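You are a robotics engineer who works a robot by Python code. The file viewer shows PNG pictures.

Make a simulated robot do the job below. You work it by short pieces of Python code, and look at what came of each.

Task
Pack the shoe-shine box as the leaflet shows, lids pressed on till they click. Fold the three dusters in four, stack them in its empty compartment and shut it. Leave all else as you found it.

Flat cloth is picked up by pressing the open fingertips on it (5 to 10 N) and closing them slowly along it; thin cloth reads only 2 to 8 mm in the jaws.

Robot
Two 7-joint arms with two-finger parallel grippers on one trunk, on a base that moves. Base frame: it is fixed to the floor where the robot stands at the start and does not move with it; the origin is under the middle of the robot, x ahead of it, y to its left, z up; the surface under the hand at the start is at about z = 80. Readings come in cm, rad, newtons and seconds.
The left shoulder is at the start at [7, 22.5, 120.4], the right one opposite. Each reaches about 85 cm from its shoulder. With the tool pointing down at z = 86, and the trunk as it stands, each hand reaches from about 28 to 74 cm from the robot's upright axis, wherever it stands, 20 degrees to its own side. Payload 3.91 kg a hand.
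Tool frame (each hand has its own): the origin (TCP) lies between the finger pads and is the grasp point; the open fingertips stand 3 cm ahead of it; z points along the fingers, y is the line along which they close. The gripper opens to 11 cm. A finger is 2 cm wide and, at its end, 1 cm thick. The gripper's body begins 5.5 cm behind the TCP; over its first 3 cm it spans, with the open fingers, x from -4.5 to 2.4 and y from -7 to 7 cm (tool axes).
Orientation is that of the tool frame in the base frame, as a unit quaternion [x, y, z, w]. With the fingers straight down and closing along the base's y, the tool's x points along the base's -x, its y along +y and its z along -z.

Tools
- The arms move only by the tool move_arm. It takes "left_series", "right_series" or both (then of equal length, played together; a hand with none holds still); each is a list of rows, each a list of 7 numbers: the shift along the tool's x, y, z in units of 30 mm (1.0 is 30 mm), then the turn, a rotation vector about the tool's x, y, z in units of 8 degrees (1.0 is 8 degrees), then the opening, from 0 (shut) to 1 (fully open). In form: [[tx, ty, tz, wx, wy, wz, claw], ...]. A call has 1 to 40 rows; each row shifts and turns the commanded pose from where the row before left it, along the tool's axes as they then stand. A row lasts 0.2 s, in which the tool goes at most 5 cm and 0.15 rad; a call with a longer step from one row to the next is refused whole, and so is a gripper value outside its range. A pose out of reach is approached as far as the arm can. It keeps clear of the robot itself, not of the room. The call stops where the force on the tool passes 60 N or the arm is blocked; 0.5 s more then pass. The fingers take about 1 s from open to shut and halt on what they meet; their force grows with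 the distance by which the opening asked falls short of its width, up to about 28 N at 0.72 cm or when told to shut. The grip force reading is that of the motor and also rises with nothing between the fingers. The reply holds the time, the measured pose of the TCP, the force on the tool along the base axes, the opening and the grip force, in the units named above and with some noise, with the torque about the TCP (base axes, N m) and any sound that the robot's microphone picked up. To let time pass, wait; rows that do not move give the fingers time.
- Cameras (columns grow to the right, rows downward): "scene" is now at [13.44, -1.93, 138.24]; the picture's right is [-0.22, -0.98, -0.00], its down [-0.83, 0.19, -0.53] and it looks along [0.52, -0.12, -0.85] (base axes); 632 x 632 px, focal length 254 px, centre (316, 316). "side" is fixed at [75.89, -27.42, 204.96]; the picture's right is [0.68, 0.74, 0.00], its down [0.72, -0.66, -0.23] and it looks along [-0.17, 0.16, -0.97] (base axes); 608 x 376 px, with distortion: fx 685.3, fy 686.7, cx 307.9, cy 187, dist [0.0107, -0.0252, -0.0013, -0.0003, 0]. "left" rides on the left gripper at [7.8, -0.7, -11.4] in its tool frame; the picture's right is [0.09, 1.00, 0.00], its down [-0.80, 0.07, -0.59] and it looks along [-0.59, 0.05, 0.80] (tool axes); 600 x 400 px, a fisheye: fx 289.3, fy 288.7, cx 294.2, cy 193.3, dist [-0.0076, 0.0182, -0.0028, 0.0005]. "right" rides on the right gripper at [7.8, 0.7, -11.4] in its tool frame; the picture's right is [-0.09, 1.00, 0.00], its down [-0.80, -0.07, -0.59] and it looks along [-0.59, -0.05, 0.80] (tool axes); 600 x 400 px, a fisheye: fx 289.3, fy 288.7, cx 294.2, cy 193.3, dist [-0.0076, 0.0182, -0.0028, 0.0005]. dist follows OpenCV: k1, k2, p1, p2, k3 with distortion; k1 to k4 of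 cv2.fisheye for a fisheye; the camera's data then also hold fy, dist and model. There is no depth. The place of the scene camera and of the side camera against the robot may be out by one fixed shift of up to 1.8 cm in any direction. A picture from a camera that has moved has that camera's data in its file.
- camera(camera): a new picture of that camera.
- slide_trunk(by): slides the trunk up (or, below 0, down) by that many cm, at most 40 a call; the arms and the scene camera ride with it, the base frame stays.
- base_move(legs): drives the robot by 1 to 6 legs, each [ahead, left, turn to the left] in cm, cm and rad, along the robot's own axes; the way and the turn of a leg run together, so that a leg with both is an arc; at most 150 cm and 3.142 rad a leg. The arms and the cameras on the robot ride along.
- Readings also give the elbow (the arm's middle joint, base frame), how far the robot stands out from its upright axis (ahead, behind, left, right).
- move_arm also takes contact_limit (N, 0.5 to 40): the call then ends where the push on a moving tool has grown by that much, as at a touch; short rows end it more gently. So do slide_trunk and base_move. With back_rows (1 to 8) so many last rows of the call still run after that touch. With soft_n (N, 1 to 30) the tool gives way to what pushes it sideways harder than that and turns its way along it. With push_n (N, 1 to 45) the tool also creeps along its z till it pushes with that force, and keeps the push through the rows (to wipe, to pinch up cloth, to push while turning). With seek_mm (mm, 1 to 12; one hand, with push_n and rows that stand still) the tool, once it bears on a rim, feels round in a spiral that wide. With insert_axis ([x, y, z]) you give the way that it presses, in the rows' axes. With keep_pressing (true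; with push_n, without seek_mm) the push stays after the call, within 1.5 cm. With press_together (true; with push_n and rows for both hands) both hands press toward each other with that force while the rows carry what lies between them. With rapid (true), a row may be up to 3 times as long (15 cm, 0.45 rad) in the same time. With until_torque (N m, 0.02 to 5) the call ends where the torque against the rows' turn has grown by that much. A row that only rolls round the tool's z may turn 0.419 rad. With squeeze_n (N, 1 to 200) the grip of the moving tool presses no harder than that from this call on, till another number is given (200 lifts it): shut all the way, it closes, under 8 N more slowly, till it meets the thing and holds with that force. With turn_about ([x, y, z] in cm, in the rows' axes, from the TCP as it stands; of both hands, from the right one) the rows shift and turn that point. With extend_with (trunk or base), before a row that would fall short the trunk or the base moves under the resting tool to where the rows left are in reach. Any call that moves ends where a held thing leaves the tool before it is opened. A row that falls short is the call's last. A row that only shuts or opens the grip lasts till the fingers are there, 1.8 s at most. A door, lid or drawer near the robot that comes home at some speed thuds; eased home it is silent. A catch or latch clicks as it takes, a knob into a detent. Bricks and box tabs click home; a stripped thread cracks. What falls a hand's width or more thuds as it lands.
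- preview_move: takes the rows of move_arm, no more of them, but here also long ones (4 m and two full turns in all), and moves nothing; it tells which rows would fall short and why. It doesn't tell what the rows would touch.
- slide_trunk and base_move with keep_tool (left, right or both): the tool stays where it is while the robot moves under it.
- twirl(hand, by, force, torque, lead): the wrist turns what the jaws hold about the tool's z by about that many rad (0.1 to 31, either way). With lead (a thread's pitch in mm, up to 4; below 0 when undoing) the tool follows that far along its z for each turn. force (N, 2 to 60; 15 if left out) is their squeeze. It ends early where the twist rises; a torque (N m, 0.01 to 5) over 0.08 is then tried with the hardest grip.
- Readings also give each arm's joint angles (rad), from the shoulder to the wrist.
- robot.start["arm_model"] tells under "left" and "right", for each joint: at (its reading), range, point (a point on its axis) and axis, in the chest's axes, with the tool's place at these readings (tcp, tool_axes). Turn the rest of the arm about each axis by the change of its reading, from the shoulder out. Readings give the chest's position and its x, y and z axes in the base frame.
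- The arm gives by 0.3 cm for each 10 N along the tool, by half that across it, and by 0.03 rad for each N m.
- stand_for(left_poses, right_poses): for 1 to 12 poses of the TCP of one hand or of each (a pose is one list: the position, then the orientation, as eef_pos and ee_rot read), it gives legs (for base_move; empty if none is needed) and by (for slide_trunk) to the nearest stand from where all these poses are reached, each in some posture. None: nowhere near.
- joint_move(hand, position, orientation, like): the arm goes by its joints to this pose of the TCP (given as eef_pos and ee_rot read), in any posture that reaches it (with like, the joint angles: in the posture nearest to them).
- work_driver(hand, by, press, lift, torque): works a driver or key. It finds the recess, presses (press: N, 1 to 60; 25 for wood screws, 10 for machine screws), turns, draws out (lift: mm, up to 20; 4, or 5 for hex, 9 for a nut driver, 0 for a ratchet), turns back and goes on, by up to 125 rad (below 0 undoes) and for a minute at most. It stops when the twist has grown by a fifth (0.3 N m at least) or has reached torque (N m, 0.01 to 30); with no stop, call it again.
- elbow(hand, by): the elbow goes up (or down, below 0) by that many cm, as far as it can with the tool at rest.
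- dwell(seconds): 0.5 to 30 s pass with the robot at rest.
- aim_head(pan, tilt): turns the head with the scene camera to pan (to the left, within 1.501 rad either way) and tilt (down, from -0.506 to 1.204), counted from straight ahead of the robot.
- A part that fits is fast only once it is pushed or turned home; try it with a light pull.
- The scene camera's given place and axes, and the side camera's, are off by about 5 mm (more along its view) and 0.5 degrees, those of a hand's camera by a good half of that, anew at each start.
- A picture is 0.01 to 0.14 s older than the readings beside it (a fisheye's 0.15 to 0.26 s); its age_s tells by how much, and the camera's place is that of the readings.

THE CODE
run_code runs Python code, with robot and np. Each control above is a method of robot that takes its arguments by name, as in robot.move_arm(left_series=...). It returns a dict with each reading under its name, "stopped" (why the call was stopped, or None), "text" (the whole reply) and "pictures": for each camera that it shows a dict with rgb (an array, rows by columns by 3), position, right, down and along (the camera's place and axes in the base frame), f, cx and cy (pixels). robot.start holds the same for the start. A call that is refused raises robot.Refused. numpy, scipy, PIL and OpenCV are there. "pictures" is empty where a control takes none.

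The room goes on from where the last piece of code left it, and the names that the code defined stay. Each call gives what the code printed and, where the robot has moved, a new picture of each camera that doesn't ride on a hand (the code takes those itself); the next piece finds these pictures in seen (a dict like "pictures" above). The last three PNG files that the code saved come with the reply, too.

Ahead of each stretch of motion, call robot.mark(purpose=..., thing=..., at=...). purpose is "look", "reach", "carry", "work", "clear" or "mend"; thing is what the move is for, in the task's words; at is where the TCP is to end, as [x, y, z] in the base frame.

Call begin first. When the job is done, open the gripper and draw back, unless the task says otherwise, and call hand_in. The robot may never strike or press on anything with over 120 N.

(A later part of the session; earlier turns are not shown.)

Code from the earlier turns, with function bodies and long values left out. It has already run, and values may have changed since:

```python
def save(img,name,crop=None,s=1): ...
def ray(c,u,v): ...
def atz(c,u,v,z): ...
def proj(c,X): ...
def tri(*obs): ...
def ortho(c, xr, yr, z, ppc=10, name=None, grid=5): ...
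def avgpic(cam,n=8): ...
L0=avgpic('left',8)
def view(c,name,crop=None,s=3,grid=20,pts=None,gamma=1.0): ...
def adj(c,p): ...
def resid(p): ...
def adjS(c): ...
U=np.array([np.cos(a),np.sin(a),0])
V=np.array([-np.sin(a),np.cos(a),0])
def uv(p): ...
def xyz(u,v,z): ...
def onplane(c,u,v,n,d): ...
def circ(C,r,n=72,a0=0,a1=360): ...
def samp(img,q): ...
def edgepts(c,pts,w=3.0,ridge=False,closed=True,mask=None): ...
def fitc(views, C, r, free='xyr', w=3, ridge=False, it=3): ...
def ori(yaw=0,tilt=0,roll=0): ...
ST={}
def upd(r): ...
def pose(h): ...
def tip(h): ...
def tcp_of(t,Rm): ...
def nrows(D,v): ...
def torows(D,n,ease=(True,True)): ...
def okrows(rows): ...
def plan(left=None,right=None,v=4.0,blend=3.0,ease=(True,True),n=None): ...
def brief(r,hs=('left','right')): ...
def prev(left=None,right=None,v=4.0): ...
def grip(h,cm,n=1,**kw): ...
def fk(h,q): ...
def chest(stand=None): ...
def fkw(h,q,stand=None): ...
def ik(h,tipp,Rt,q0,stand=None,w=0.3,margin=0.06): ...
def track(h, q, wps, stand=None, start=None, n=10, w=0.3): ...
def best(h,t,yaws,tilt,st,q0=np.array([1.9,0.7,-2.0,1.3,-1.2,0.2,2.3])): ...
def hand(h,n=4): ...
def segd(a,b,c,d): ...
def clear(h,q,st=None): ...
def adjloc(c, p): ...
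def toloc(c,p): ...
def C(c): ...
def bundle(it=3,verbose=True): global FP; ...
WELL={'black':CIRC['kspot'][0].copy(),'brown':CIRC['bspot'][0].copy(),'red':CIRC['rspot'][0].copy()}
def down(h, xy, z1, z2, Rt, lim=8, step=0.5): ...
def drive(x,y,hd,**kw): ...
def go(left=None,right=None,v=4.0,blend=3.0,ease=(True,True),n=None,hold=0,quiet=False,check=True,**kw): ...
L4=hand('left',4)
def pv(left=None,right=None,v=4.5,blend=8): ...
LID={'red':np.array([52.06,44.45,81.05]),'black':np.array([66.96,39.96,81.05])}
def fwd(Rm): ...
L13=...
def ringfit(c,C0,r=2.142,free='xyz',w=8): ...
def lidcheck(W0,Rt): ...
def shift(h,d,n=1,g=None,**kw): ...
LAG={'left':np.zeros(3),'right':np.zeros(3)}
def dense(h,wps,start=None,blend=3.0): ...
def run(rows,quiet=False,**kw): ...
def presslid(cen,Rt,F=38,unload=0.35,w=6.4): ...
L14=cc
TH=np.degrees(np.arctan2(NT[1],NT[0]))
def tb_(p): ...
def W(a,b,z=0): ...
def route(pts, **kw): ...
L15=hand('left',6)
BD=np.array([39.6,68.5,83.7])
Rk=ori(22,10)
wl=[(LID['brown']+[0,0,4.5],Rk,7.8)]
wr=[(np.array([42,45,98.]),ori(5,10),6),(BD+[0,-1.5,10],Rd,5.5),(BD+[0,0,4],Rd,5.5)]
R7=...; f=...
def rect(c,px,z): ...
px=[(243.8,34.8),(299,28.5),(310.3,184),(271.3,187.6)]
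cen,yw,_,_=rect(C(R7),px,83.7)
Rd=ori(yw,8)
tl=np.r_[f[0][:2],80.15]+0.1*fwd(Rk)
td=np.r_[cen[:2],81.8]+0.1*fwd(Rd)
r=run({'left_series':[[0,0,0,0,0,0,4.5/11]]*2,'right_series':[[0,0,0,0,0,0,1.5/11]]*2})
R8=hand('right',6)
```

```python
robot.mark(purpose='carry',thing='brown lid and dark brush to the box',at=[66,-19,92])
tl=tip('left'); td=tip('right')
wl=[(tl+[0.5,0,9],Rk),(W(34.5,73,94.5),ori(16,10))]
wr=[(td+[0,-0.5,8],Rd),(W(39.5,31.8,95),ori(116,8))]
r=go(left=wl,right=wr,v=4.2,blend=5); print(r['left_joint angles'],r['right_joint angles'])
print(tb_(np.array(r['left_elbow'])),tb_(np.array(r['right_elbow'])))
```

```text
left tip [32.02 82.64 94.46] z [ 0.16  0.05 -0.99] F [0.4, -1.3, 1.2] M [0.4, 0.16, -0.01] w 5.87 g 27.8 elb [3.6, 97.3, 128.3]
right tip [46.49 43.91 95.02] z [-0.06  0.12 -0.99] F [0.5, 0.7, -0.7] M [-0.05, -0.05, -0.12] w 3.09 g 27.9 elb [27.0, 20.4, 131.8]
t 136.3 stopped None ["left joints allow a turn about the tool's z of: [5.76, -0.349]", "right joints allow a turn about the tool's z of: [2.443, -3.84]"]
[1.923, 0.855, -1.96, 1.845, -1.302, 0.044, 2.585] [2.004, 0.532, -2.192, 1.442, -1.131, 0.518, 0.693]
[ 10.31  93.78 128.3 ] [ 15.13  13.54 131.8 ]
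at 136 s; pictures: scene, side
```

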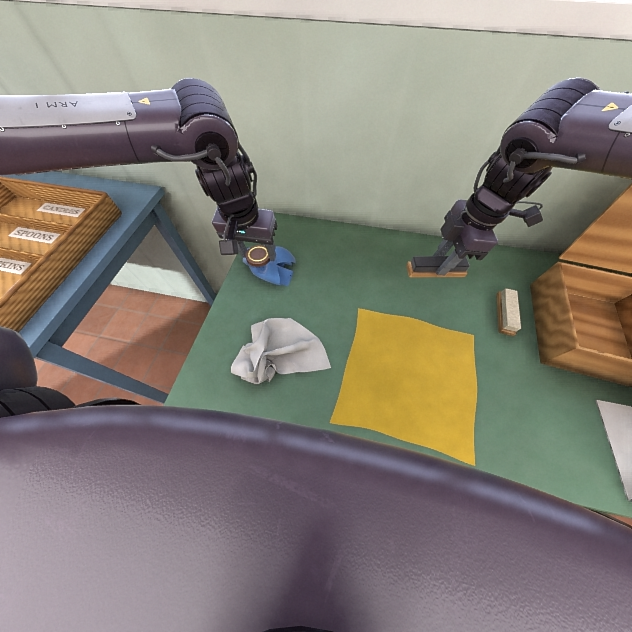

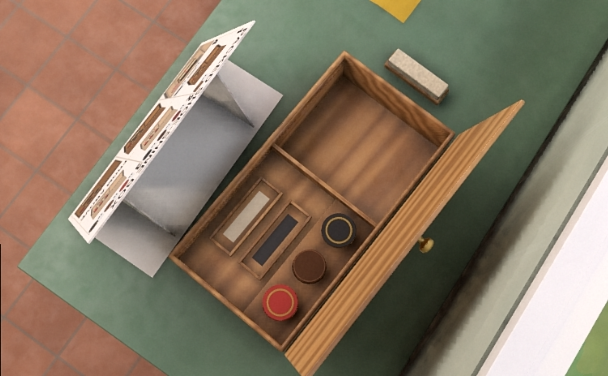

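```python
r=route([(-16.5,-3,TH),(-15.3,-22,TH-20)])
print(tb_(tip('left')),tb_(tip('right')))
L17=hand('left',4); R9=hand('right',4)
view(C(L17),'a.png',None,2,0,pts=np.r_[circ([65.3,-11.1,88.05],2.14,24),circ([67.58,-26.75,87.87],2.14,24)])
view(C(R9),'b.png',None,2,0)
```

```text
left tip [58.87 -4.16 94.45] z [ 0.17 -0.01 -0.99] F [-1.0, -1.4, 0.4] M [0.33, 0.06, -0.1] w 5.87 g 28.2 elb [37.4, 19.7, 128.3]
right tip [ 58.91 -45.55  94.96] z [-0.01  0.14 -0.99] F [-0.4, 1.4, -1.5] M [-0.24, 0.16, -0.17] w 3.09 g 28.1 elb [32.4, -60.6, 131.8]
t 141.1 stopped None []
stand [-15.41 -21.46   0.  ] -7.104676659622208
[ 40.39 -17.78  94.45] [ 30.78 -58.03  94.96]
at 141 s; pictures: scene, side, a.png, b.png
```

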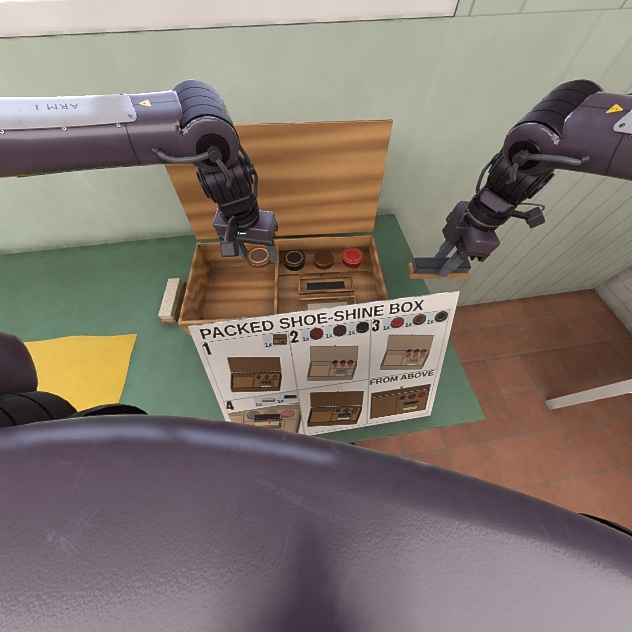

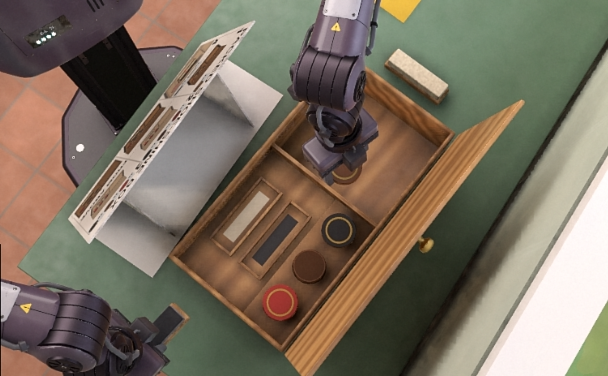

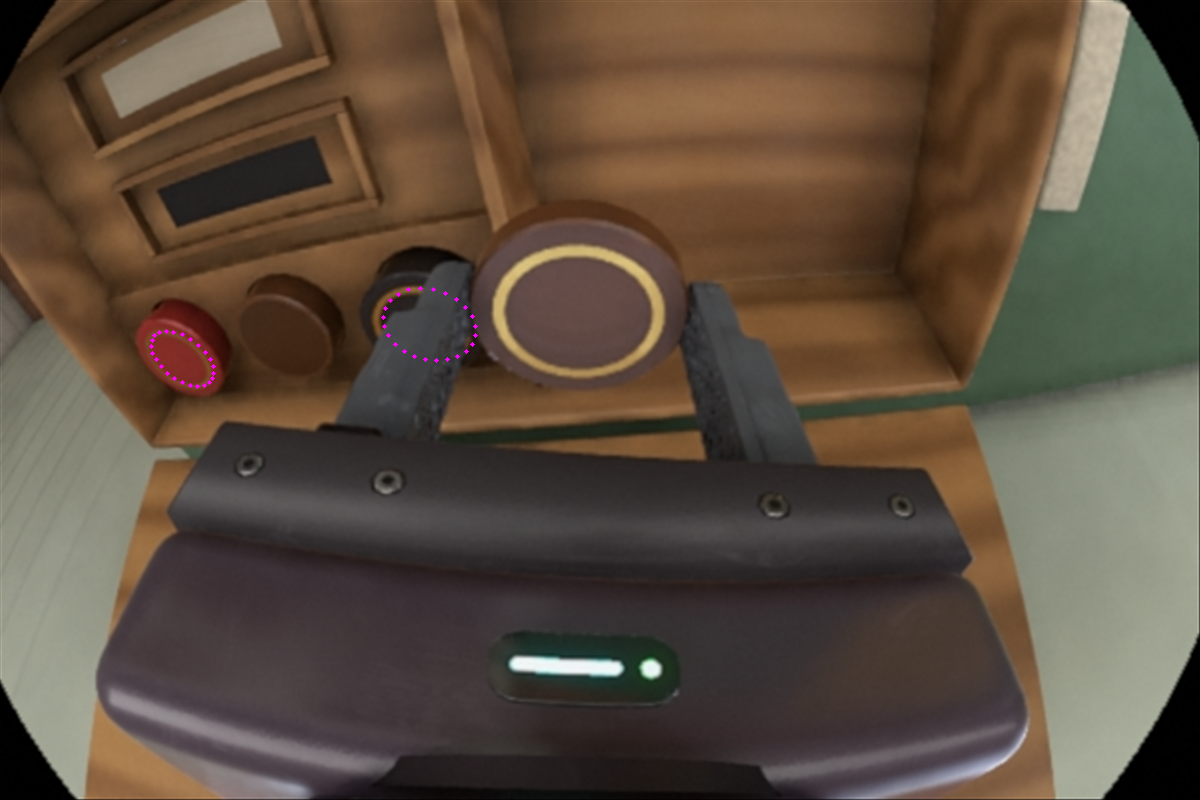

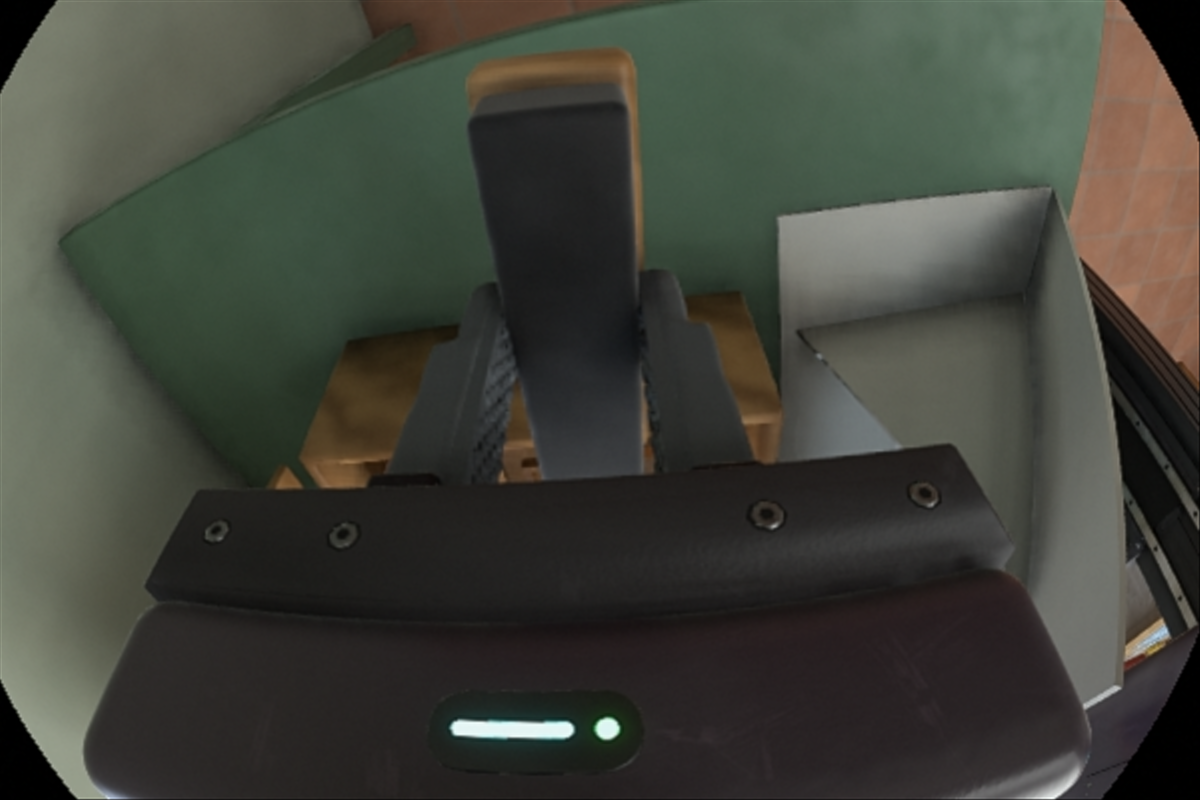

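```python
c=C(L17); fr=ringfit(c,[67.58,-27.1,87.87],free='xy',w=5); print(fr, ringfit(c,fr[0][:3],w=5))
Tb=fitc([(c,-50,60)],np.array([66.4,-19.2,87.7]),2.743,'xy',4); print(Tb, fitc([(c,110,230)],np.array([66.4,-19.2,86.05]),2.96,'xy',4))
for cc in (L13,L14):
    cq=C(cc); a=fitc([(cq,-70,70)],np.array([66.4,-18.9,87.7]),2.743,'xy',2); b=fitc([(cq,120,250)],np.array([66.4,-18.9,86.05]),2.96,'xy',3); print(a,b,a[0][:2]-b[0][:2])
Tb=np.r_[fr[0][:2]+8*V[:2],87.7]; Rq=ori(2,10)
robot.mark(purpose='carry',thing='brown lid onto the brown tin',at=list(Tb+[-0.5,0,2.5]))
r=go(left=[(Tb+[-0.3,0.5,4.5],Rq),(Tb+[-0.05,0,0.9],Rq)],v=3.0,blend=3); print(r['left_joint angles'])
d=lidcheck(Tb,Rq)
```

```text
(array([ 67.65, -27.14,  87.87,   2.14,   0.  ,   0.  ]), 0.09) (array([ 67.7 , -27.2 ,  87.82,   2.14,   0.  ,   0.  ]), 0.07)
(array([ 66.18, -19.14,  87.7 ,   2.74]), 0.21, 72) (array([ 66.4 , -19.32,  86.05,   2.96]), 0.11, 72)
(array([ 66.18, -18.83,  87.7 ,   2.74]), 0.24, 65) (array([ 66.4 , -18.74,  86.05,   2.96]), 0.19, 69) [-0.22 -0.09]
(array([ 66.31, -18.92,  87.7 ,   2.74]), 0.17, 19) (array([ 66.33, -18.93,  86.05,   2.96]), 0.19, 72) [-0.02  0.01]
left tip [ 66.44 -19.04  88.67] z [ 0.17 -0.   -0.98] F [-1.0, -1.2, 2.0] M [0.28, -0.06, 0.09] w 5.87 g 28.0 elb [44.7, 3.8, 124.9]
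t 143.9 stopped None ["left joints allow a turn about the tool's z of: [6.109, -0.349]"]
[1.703, 0.283, -1.93, 1.258, -1.218, 0.056, 2.723]
tip [ 66.44 -19.04  88.67] lid (array([ 66.35, -19.07,  89.45,   2.14,   0.  ,   0.  ]), 0.07) well (array([ 66.53, -19.2 ,  86.05,   2.96]), 0.47, 31) well-lid [ 0.18 -0.13]
at 144 s; pictures: scene, side, a.png
```

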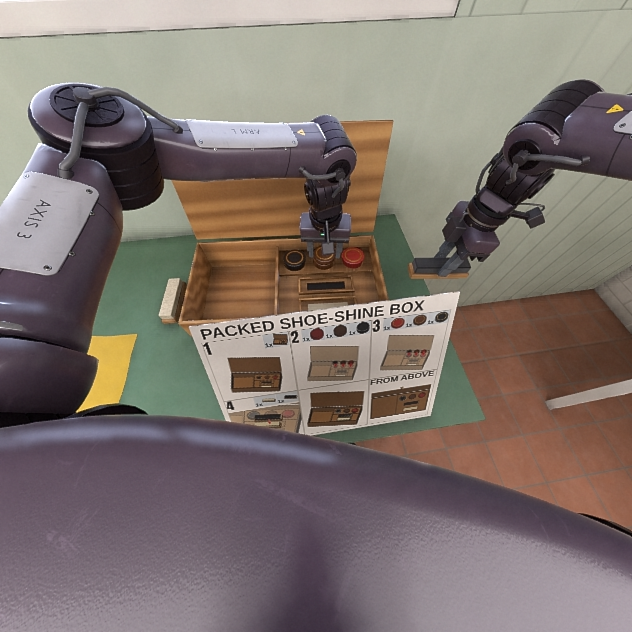

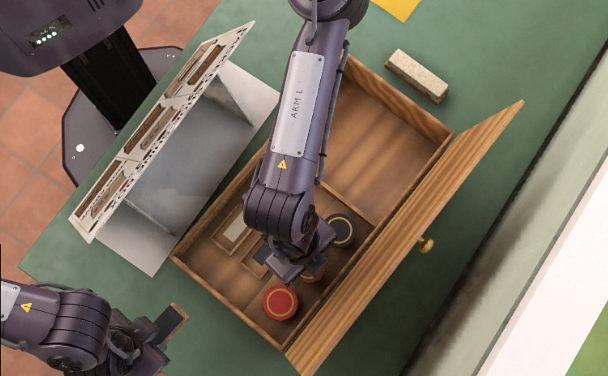

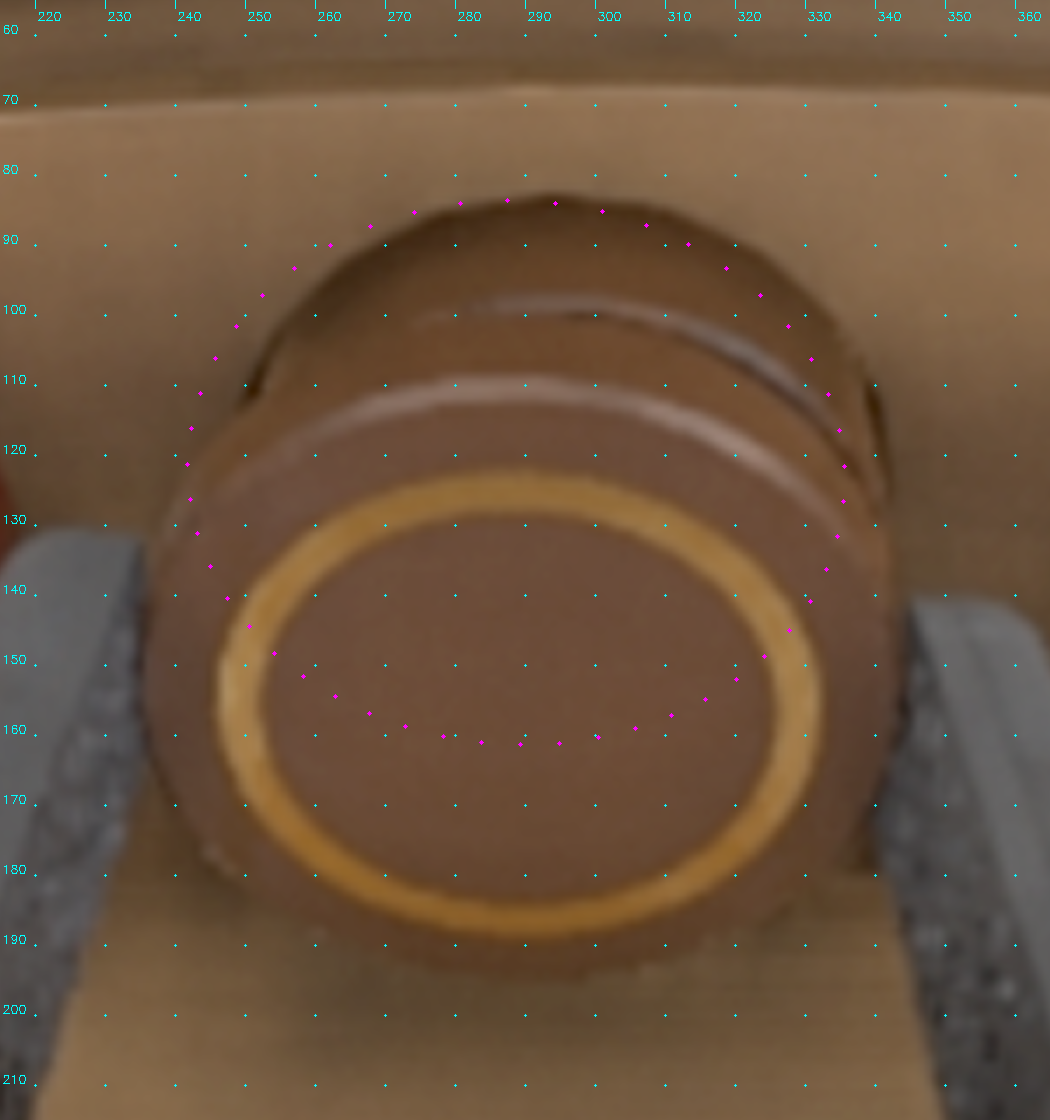

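```python
d=lidcheck(np.array([66.48,-18.75]),Rq)
cc=hand('left',6); c=C(cc)
print(ringfit(c,[67.6,-26.75,87.87],w=6),ringfit(c,[65.3,-11.0,88.05],w=6))
```

```text
tip [ 66.44 -19.04  88.67] lid (array([ 66.34, -19.07,  89.45,   2.14,   0.  ,   0.  ]), 0.06) well (array([ 66.42, -18.79,  86.05,   2.96]), 0.2, 72) well-lid [0.08 0.28]
(array([ 67.64, -26.59,  87.95,   2.14,   0.  ,   0.  ]), 0.08) (array([ 65.35, -10.97,  88.09,   2.14,   0.  ,   0.  ]), 0.03)
at 144 s; pictures: a.png
```

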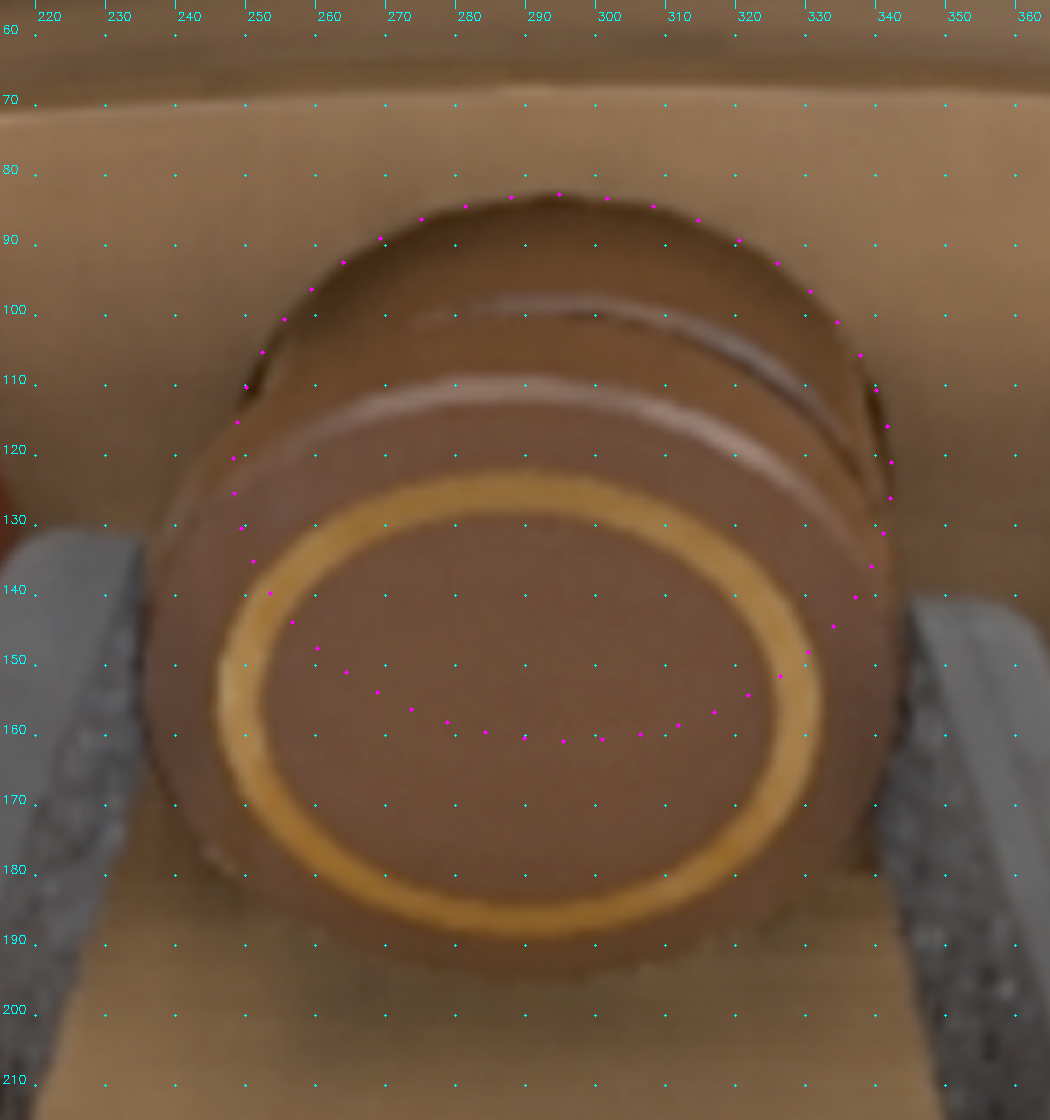

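```python
t=tip('left'); xy=t[:2]+[0.02,0.2]
r=go(left=[(np.r_[xy,88.35],Rq),(np.r_[xy,86.85],Rq)],v=0.4,blend=0.02,contact_limit=12)
d=lidcheck(np.array([66.42,-18.85]),Rq)
```

```text
left tip [ 66.49 -18.89  87.28] z [ 0.18  0.01 -0.98] F [-2.2, 0.7, 10.0] M [0.19, 0.16, -0.02] w 5.87 g 28.1 elb [44.7, 3.3, 124.5]
t 145.4 stopped None ["left joints allow a turn about the tool's z of: [6.109, -0.349]"]
tip [ 66.49 -18.89  87.28] lid (array([ 66.39, -18.91,  88.06,   2.14,   0.  ,   0.  ]), 0.05) well (array([ 66.39, -18.91,  86.05,   2.96]), 0.21, 72) well-lid [-0. -0.]
at 145 s; pictures: scene, side, a.png
```

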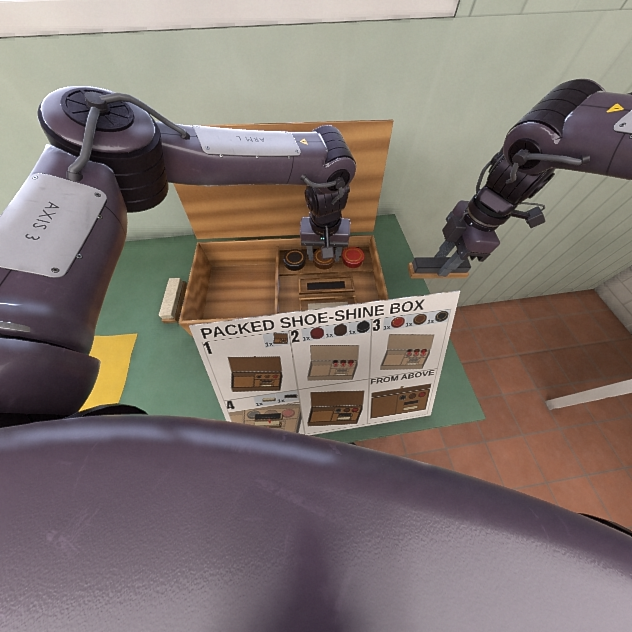

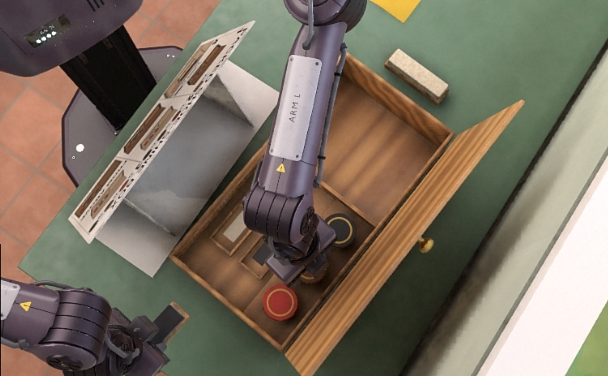

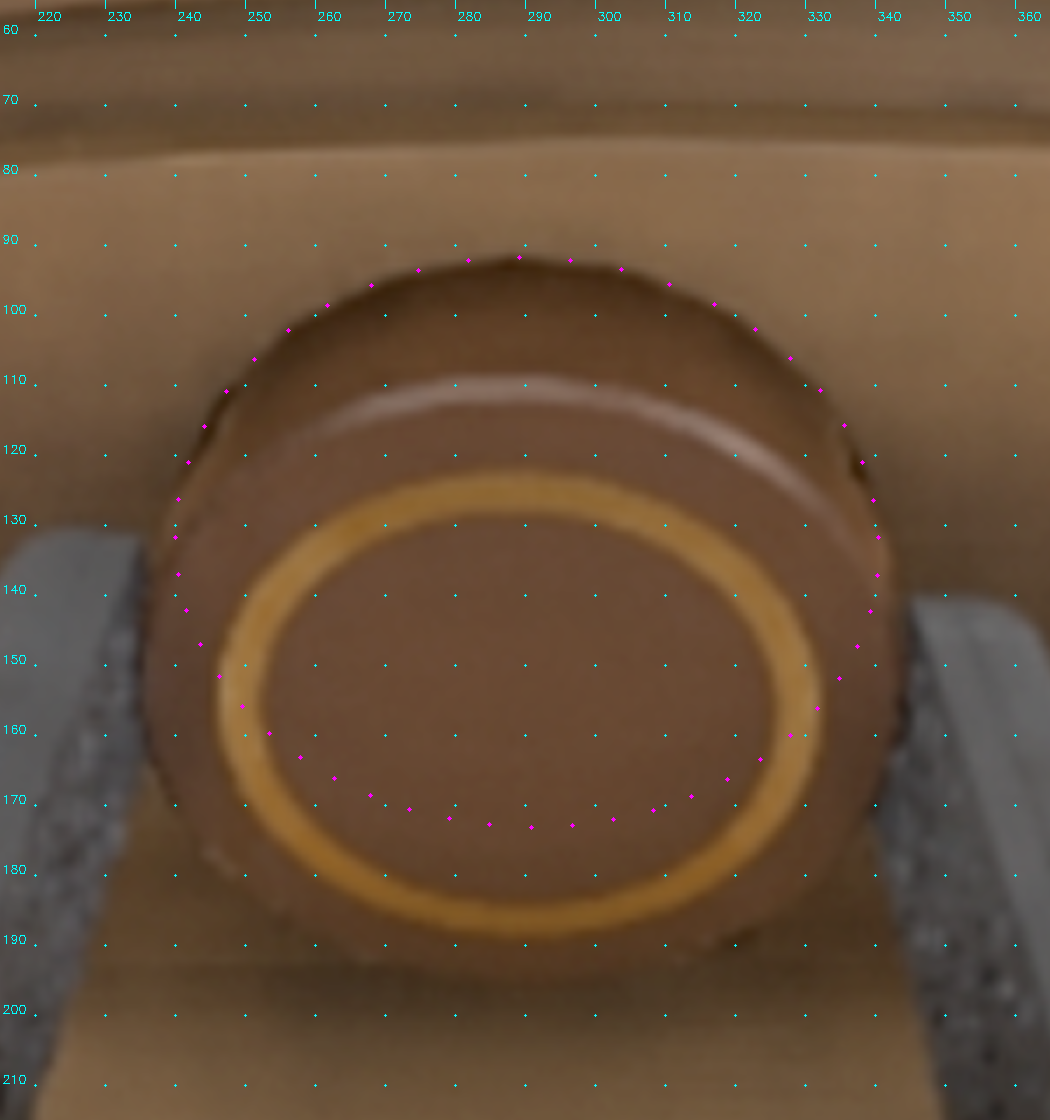

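```python
robot.mark(purpose='work',thing='press the brown lid home',at=[65.9,-18.9,90])
r=shift('left',[0,0,-0.35],2)
if 'snap' not in r['text']:
    r=presslid(np.array([66.39,-18.91]),Rq,unload=0.6,w=6.6)
cc=hand('left',6); c=C(cc)
view(c,'a.png',(100,40,480,230),3,0,gamma=0.7)
```

```text
left tip [ 66.51 -18.89  87.24] z [ 0.18  0.01 -0.98] F [-1.3, 1.6, 17.5] M [0.23, 0.16, 0.02] w 5.87 g 28.3 elb [44.8, 3.2, 124.5]
t 146.1 stopped None ["left joints allow a turn about the tool's z of: [6.109, -0.349]"]
left tip [ 67.3  -18.89  88.16] z [ 0.18  0.01 -0.98] F [-0.6, 2.2, 31.3] M [0.55, 0.39, -0.12] w 2.96 g 0.0 elb [44.8, 2.8, 124.5]
t 150.4 stopped None ["left joints allow a turn about the tool's z of: [5.934, -0.349]", 'heard: snap']
at 150 s; pictures: scene, side, a.png
```

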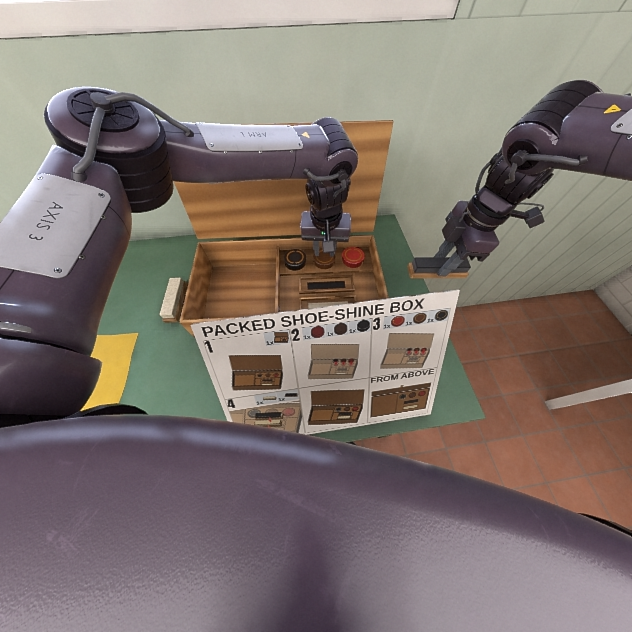

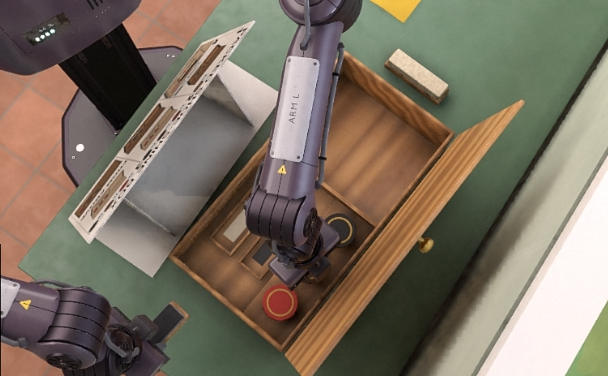

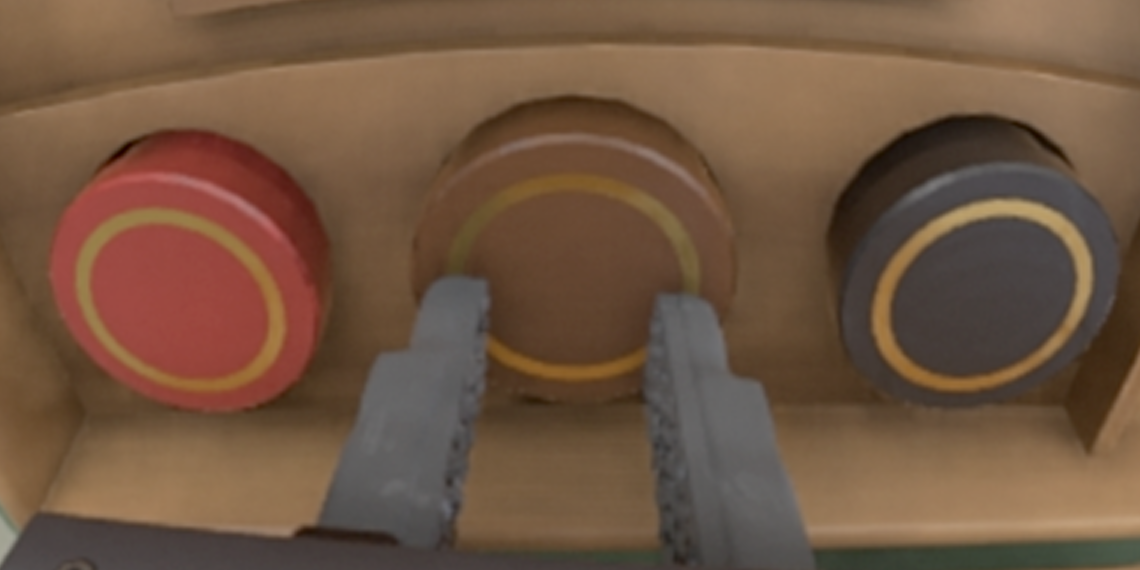

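```python
LAG['left']=np.array([0,0,-1.4])
robot.mark(purpose='clear',thing='brown lid',at=[66,-17.5,94.5])
t=tip('left')
r=go(left=[(t+[0,1.2,3.2],Rq,3.0)],v=2.5)
cc=hand('left',12); c=C(cc); L18=cc
for n,p in (('red',[67.6,-26.75,87.87]),('brown',[66.4,-18.9,87.9]),('black',[65.3,-11.05,88.05])):
    print(n,ringfit(c,p,w=6),ringfit(c,p,w=6,free='xyzab'),fitc([(c,125,235)],np.r_[p[:2],86.05],2.96,'xy',3))
view(c,'a.png',(100,20,480,200),4,0,gamma=0.7)
```

```text
left tip [ 67.3  -17.76  91.13] z [ 0.17  0.   -0.99] F [-0.8, -1.9, 0.6] M [0.42, 0.05, -0.12] w 2.96 g 0.0 elb [44.4, 4.4, 126.5]
t 151.7 stopped None ["left joints allow a turn about the tool's z of: [5.934, -0.349]"]
red (array([ 67.71, -26.71,  87.82,   2.14,   0.  ,   0.  ]), 0.03) (array([ 67.72, -26.72,  87.81,   2.14,  -0.07,  -0.16]), 0.03) (array([ 67.61, -26.8 ,  86.05,   2.96]), 0.2, 68)
brown (array([ 66.5 , -18.76,  87.84,   2.14,   0.  ,   0.  ]), 0.05) (array([ 66.49, -18.76,  87.86,   2.14,   0.12,   0.31]), 0.06) (array([ 66.44, -18.9 ,  86.05,   2.96]), 0.2, 69)
black (array([ 65.41, -11.09,  88.  ,   2.14,   0.  ,   0.  ]), 0.03) (array([ 65.41, -11.09,  88.  ,   2.14,   0.05,   0.13]), 0.03) (array([ 65.29, -11.  ,  86.05,   2.96]), 0.2, 70)
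at 152 s; pictures: scene, side, a.png
```

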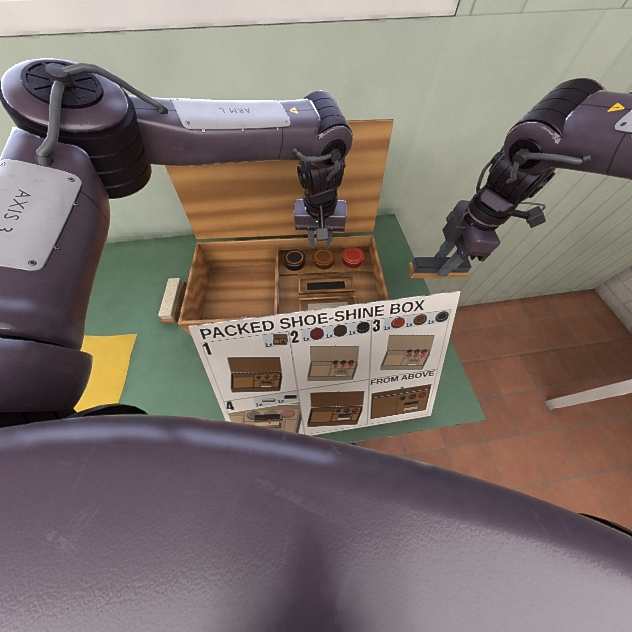

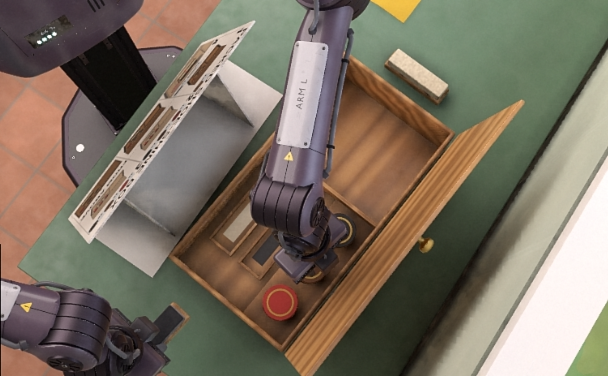

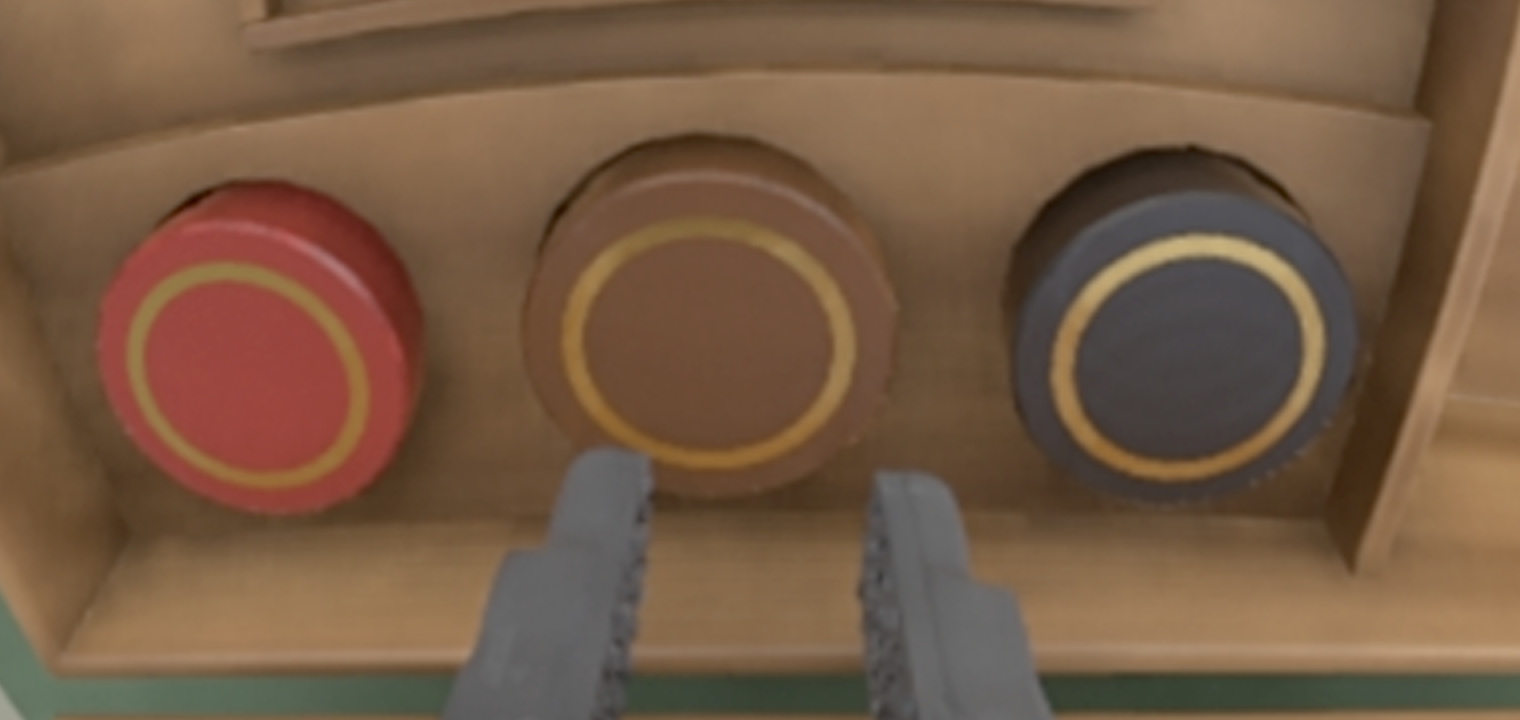

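```python
a=np.array([65.4,-11.09,0])+0.9*fwd(Rq)
robot.mark(purpose='work',thing='press the black lid fully home',at=list(a+[-0.5,0,91]))
r=go(left=[(a+[0,-0.5,90.3],Rq,3.0),(a+[0,0,88.6],Rq,3.0)],v=2.5,quiet=True)
r=go(left=[(a+[0,0,85.95],Rq)],v=0.35)
cc=hand('left',8); c=C(cc)
for n,p in (('brown',[66.4,-18.9,87.8]),('black',[65.3,-11.05,87.95])):
    print(n,ringfit(c,p,w=6))
```

```text
left tip [ 66.3  -11.06  88.26] z [ 0.18  0.01 -0.98] F [-8.5, 7.3, 45.9] M [0.51, 0.2, -0.13] w 2.96 g 0.1 elb [43.4, 9.8, 125.1]
t 155.2 stopped None ["left joints allow a turn about the tool's z of: [5.934, -0.524]"]
brown (array([ 66.39, -18.74,  88.01,   2.14,   0.  ,   0.  ]), 0.1)
black (array([ 65.34, -11.12,  88.06,   2.14,   0.  ,   0.  ]), 0.08)
at 155 s; pictures: scene, side
```

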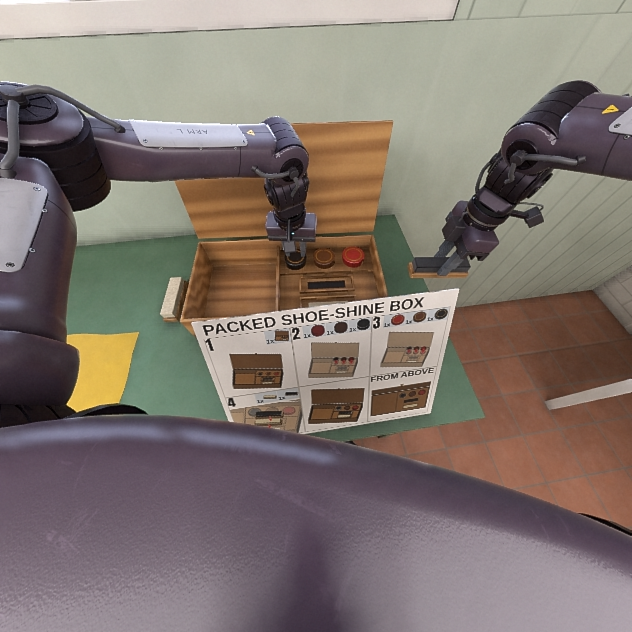

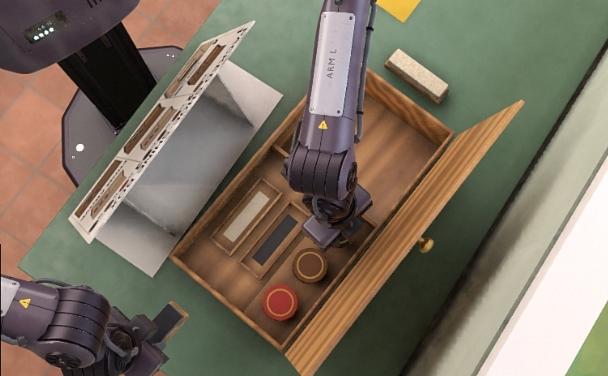

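```python
LAG['left']=np.array([0,0,-2.2])
view(C(L17),'a.png',(20,0,200,140),8,10,gamma=0.7)
view(C(L4),'b.png',(150,0,400,140),6,10,gamma=0.7)
print(fitc([(C(L18),0,360)],WELL['red'],2,'xy') if False else '')
```

```text
at 155 s; pictures: a.png, b.png
```

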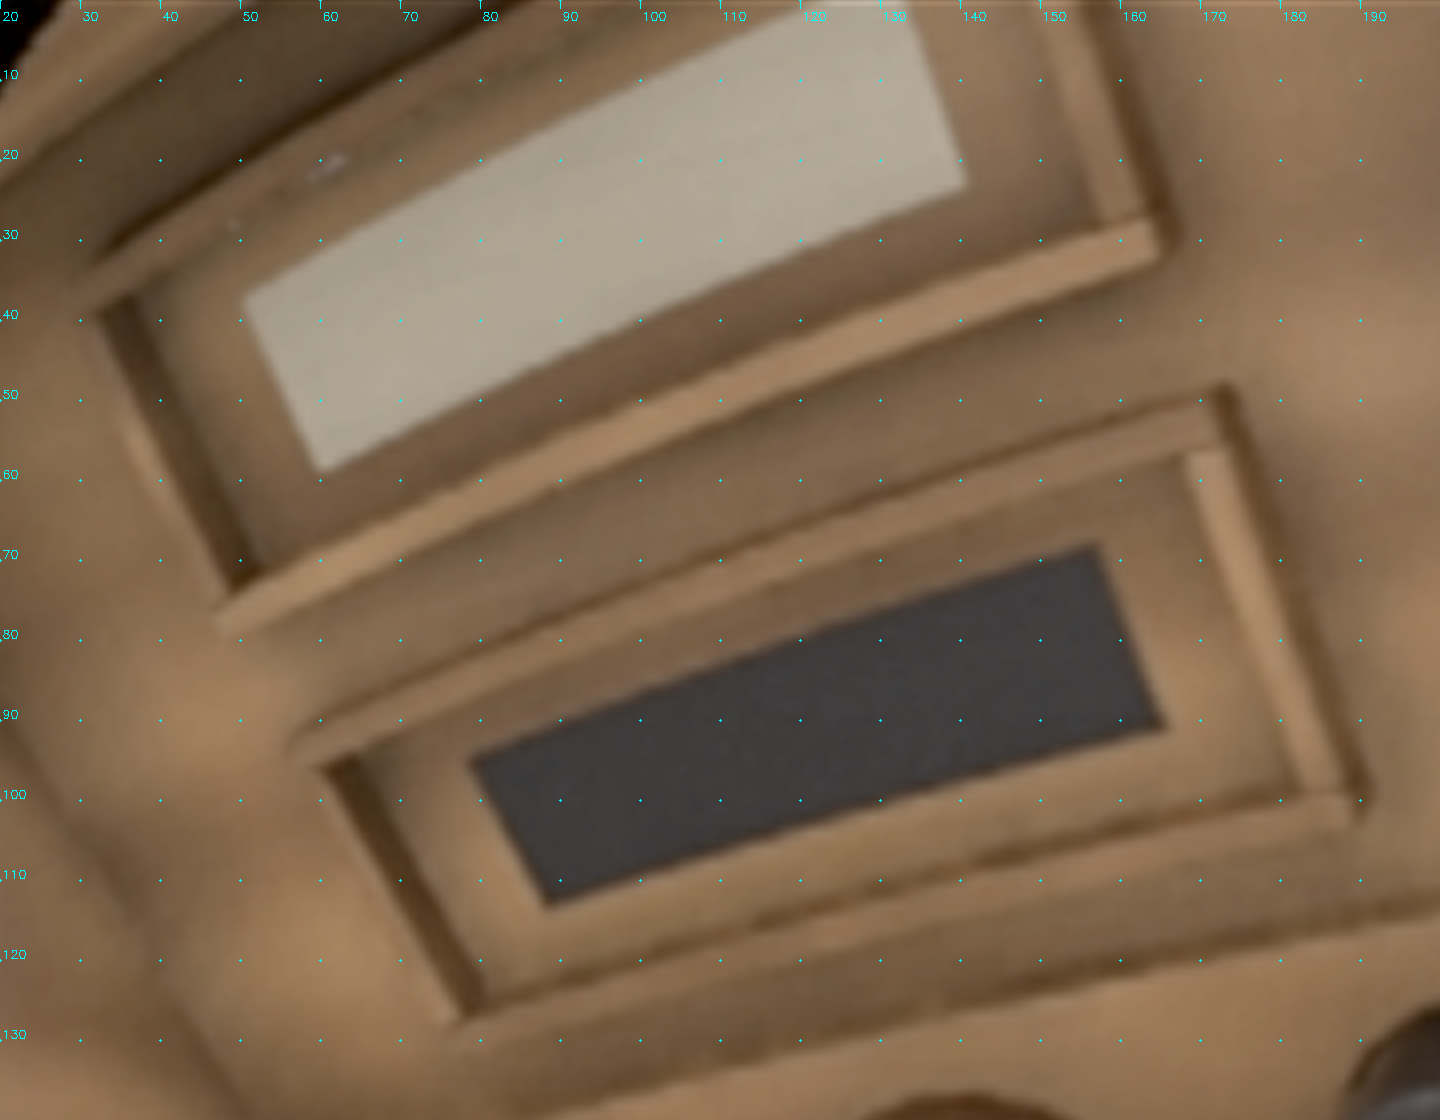

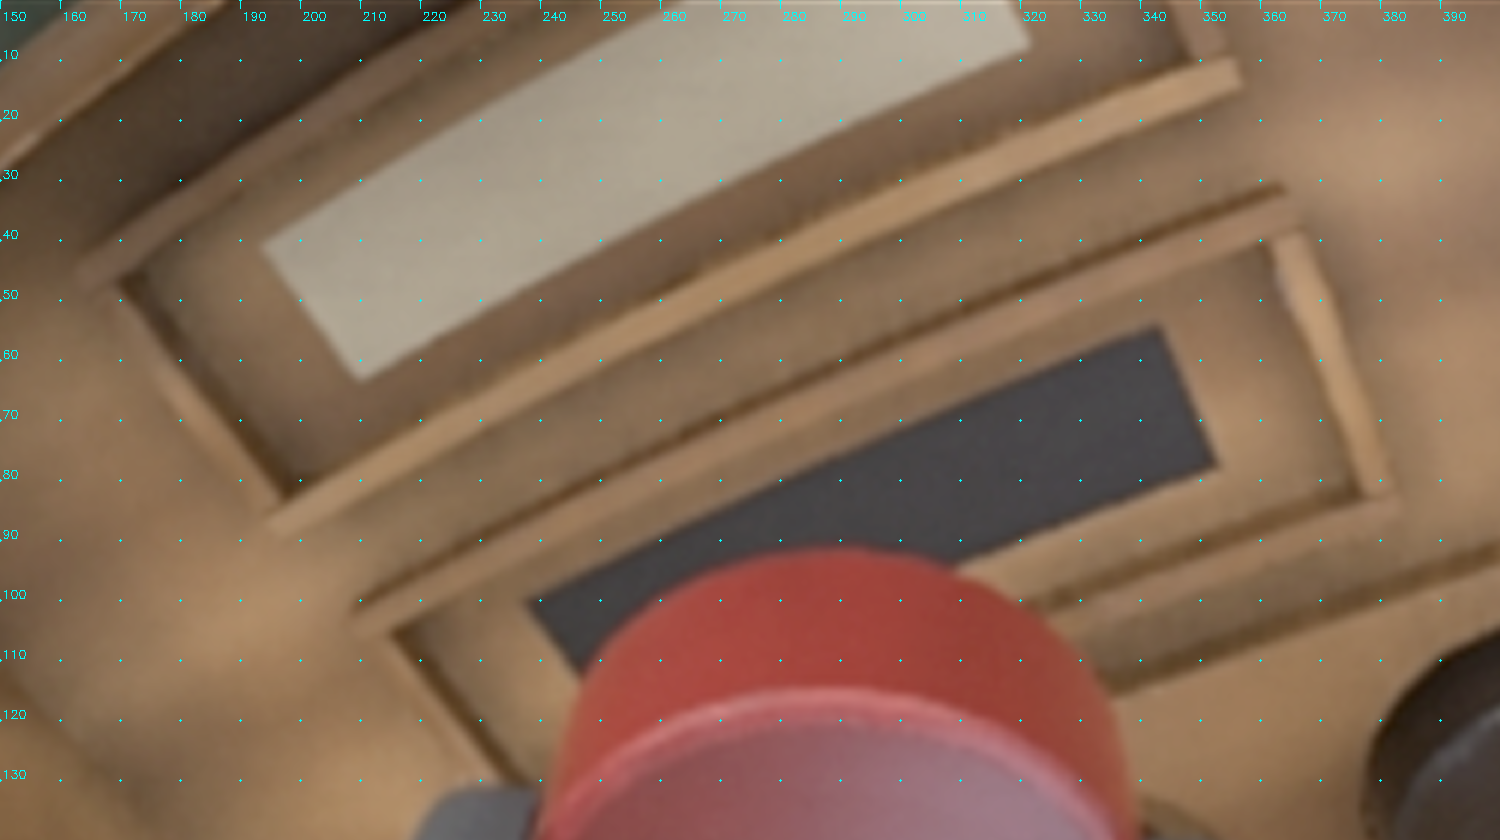

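```python
c=C(L17)
print('dark patch',[uv(atz(c,*p,85.25)) for p in [(78.5,94.5),(157.3,67.5),(166,91.2),(88.3,113.8)]])
print('dark rim in',[uv(atz(c,*p,86.0)) for p in [(60,96),(168,57),(183,99.5),(78,127)]])
print('light patch',[uv(atz(c,*p,85.25)) for p in [(50,37.3),(141,23),(60,59.3)]])
print('light rim in',[uv(atz(c,*p,86.0)) for p in [(32,39.5),(157.5,28.5),(49,74.5)]])
c=C(L4)
print('dark patch',[uv(atz(c,*p,85.25)) for p in [(237.3,100),(343.3,53.7),(353.3,77.7)]])
print('light patch',[uv(atz(c,*p,85.25)) for p in [(193.3,41),(322,7.5),(210,63.7)]])
print('wood of dark brush',[atz(C(R7),*p,81.2) for p in [(242,20),(303,13.5)]],[atz(C(R7),*p,83.15) for p in px])
BL=rect(C(L0),[(352.7,71),(382.7,71.5),(374.7,172.3),(349.3,173.5)],83.15); print(BL)
```

```text
dark patch [array([ 53.97, -33.64,  85.25]), array([ 53.98, -23.74,  85.25]), array([ 56.36, -23.8 ,  85.25]), array([ 56.35, -33.72,  85.25])]
dark rim in [array([ 53.14, -35.41,  86.  ]), array([ 53.15, -22.03,  86.  ]), array([ 57.2, -22.1,  86. ]), array([ 57.11, -35.37,  86.  ])]
light patch [array([ 47.36, -33.74,  85.25]), array([ 49.8 , -23.74,  85.25]), array([ 49.81, -33.76,  85.25])]
light rim in [array([ 46.59, -35.36,  86.  ]), array([ 50.61, -22.08,  86.  ]), array([ 50.58, -35.36,  86.  ])]
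dark patch [array([ 54.05, -33.49,  85.25]), array([ 54.05, -23.52,  85.25]), array([ 56.43, -23.55,  85.25])]
light patch [array([ 47.43, -33.56,  85.25]), array([ 49.85, -23.49,  85.25]), array([ 49.88, -33.56,  85.25])]
wood of dark brush [array([33.61, 66.19, 81.2 ]), array([33.65, 69.98, 81.2 ])] [array([34.21, 66.48, 83.15]), array([34.22, 69.62, 83.15]), array([46.18, 69.55, 83.15]), array([46.24, 66.45, 83.15])]
(array([53.23, 21.26, 83.15]), np.float64(8.622145672110014), np.float64(11.933329076921448), np.float64(3.041964776531833))
at 155 s; pictures: none, as the robot has not moved
```

```python
SD=xyz(55.2,-28.5,85.25); SL=xyz(48.62,-28.5,85.25)
Rs=ori(98.4,8); Rl=ori(8.6,0)
robot.mark(purpose='carry',thing='dark brush to its slot; left hand to the light brush',at=list(SD+[0,0,5]))
t=tip('left')
wl=[(t+[-0.8,0.5,5.5],Rq,3.5),(xyz(56.5,9,93.5),ori(8,2),5.5),(BL[0]+[0,0,5],Rl,5.5)]
wr=[(SD-0.27*V+[0,-2,9.5],Rs),(SD-0.27*V+[0,0,3.9],Rs)]
r=go(left=wl,right=wr,v=3.5,blend=4); print(r['left_joint angles'],r['right_joint angles'])
R10=hand('right',6); L19=hand('left',6)
def slotpts(S,z=86.0): return [S+su*2.0*U+sv*6.65*V+[0,0,z-85.25] for su in np.linspace(-1,1,5) for sv in np.linspace(-1,1,15) if abs(su)==1 or abs(sv)==1]
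view(C(R10),'a.png',(170,0,400,250),5,10,gamma=0.7,pts=slotpts(SD)); view(C(L19),'b.png',(200,0,400,230),4,10)
```

```text
left tip [53.52 21.18 88.05] z [-0. -0. -1.] F [-0.3, 0.3, 0.2] M [0.06, 0.08, -0.14] w 5.46 g 0.0 elb [26.2, 28.6, 124.21]
right tip [ 59.13 -20.42  88.93] z [-0.02  0.14 -0.99] F [1.1, 2.1, -0.7] M [-0.29, 0.08, -0.03] w 3.09 g 28.2 elb [39.2, -44.5, 126.7]
t 159.3 stopped None ["left joints allow a turn about the tool's z of: [5.061, -0.873]", "right joints allow a turn about the tool's z of: [2.269, -4.363]"]
[2.025, 1.349, -2.241, 1.637, -1.337, 0.082, 2.1] [1.77, -0.04, -2.042, 1.159, -1.073, 0.443, 1.011]
at 159 s; pictures: scene, side, a.png, b.png
```

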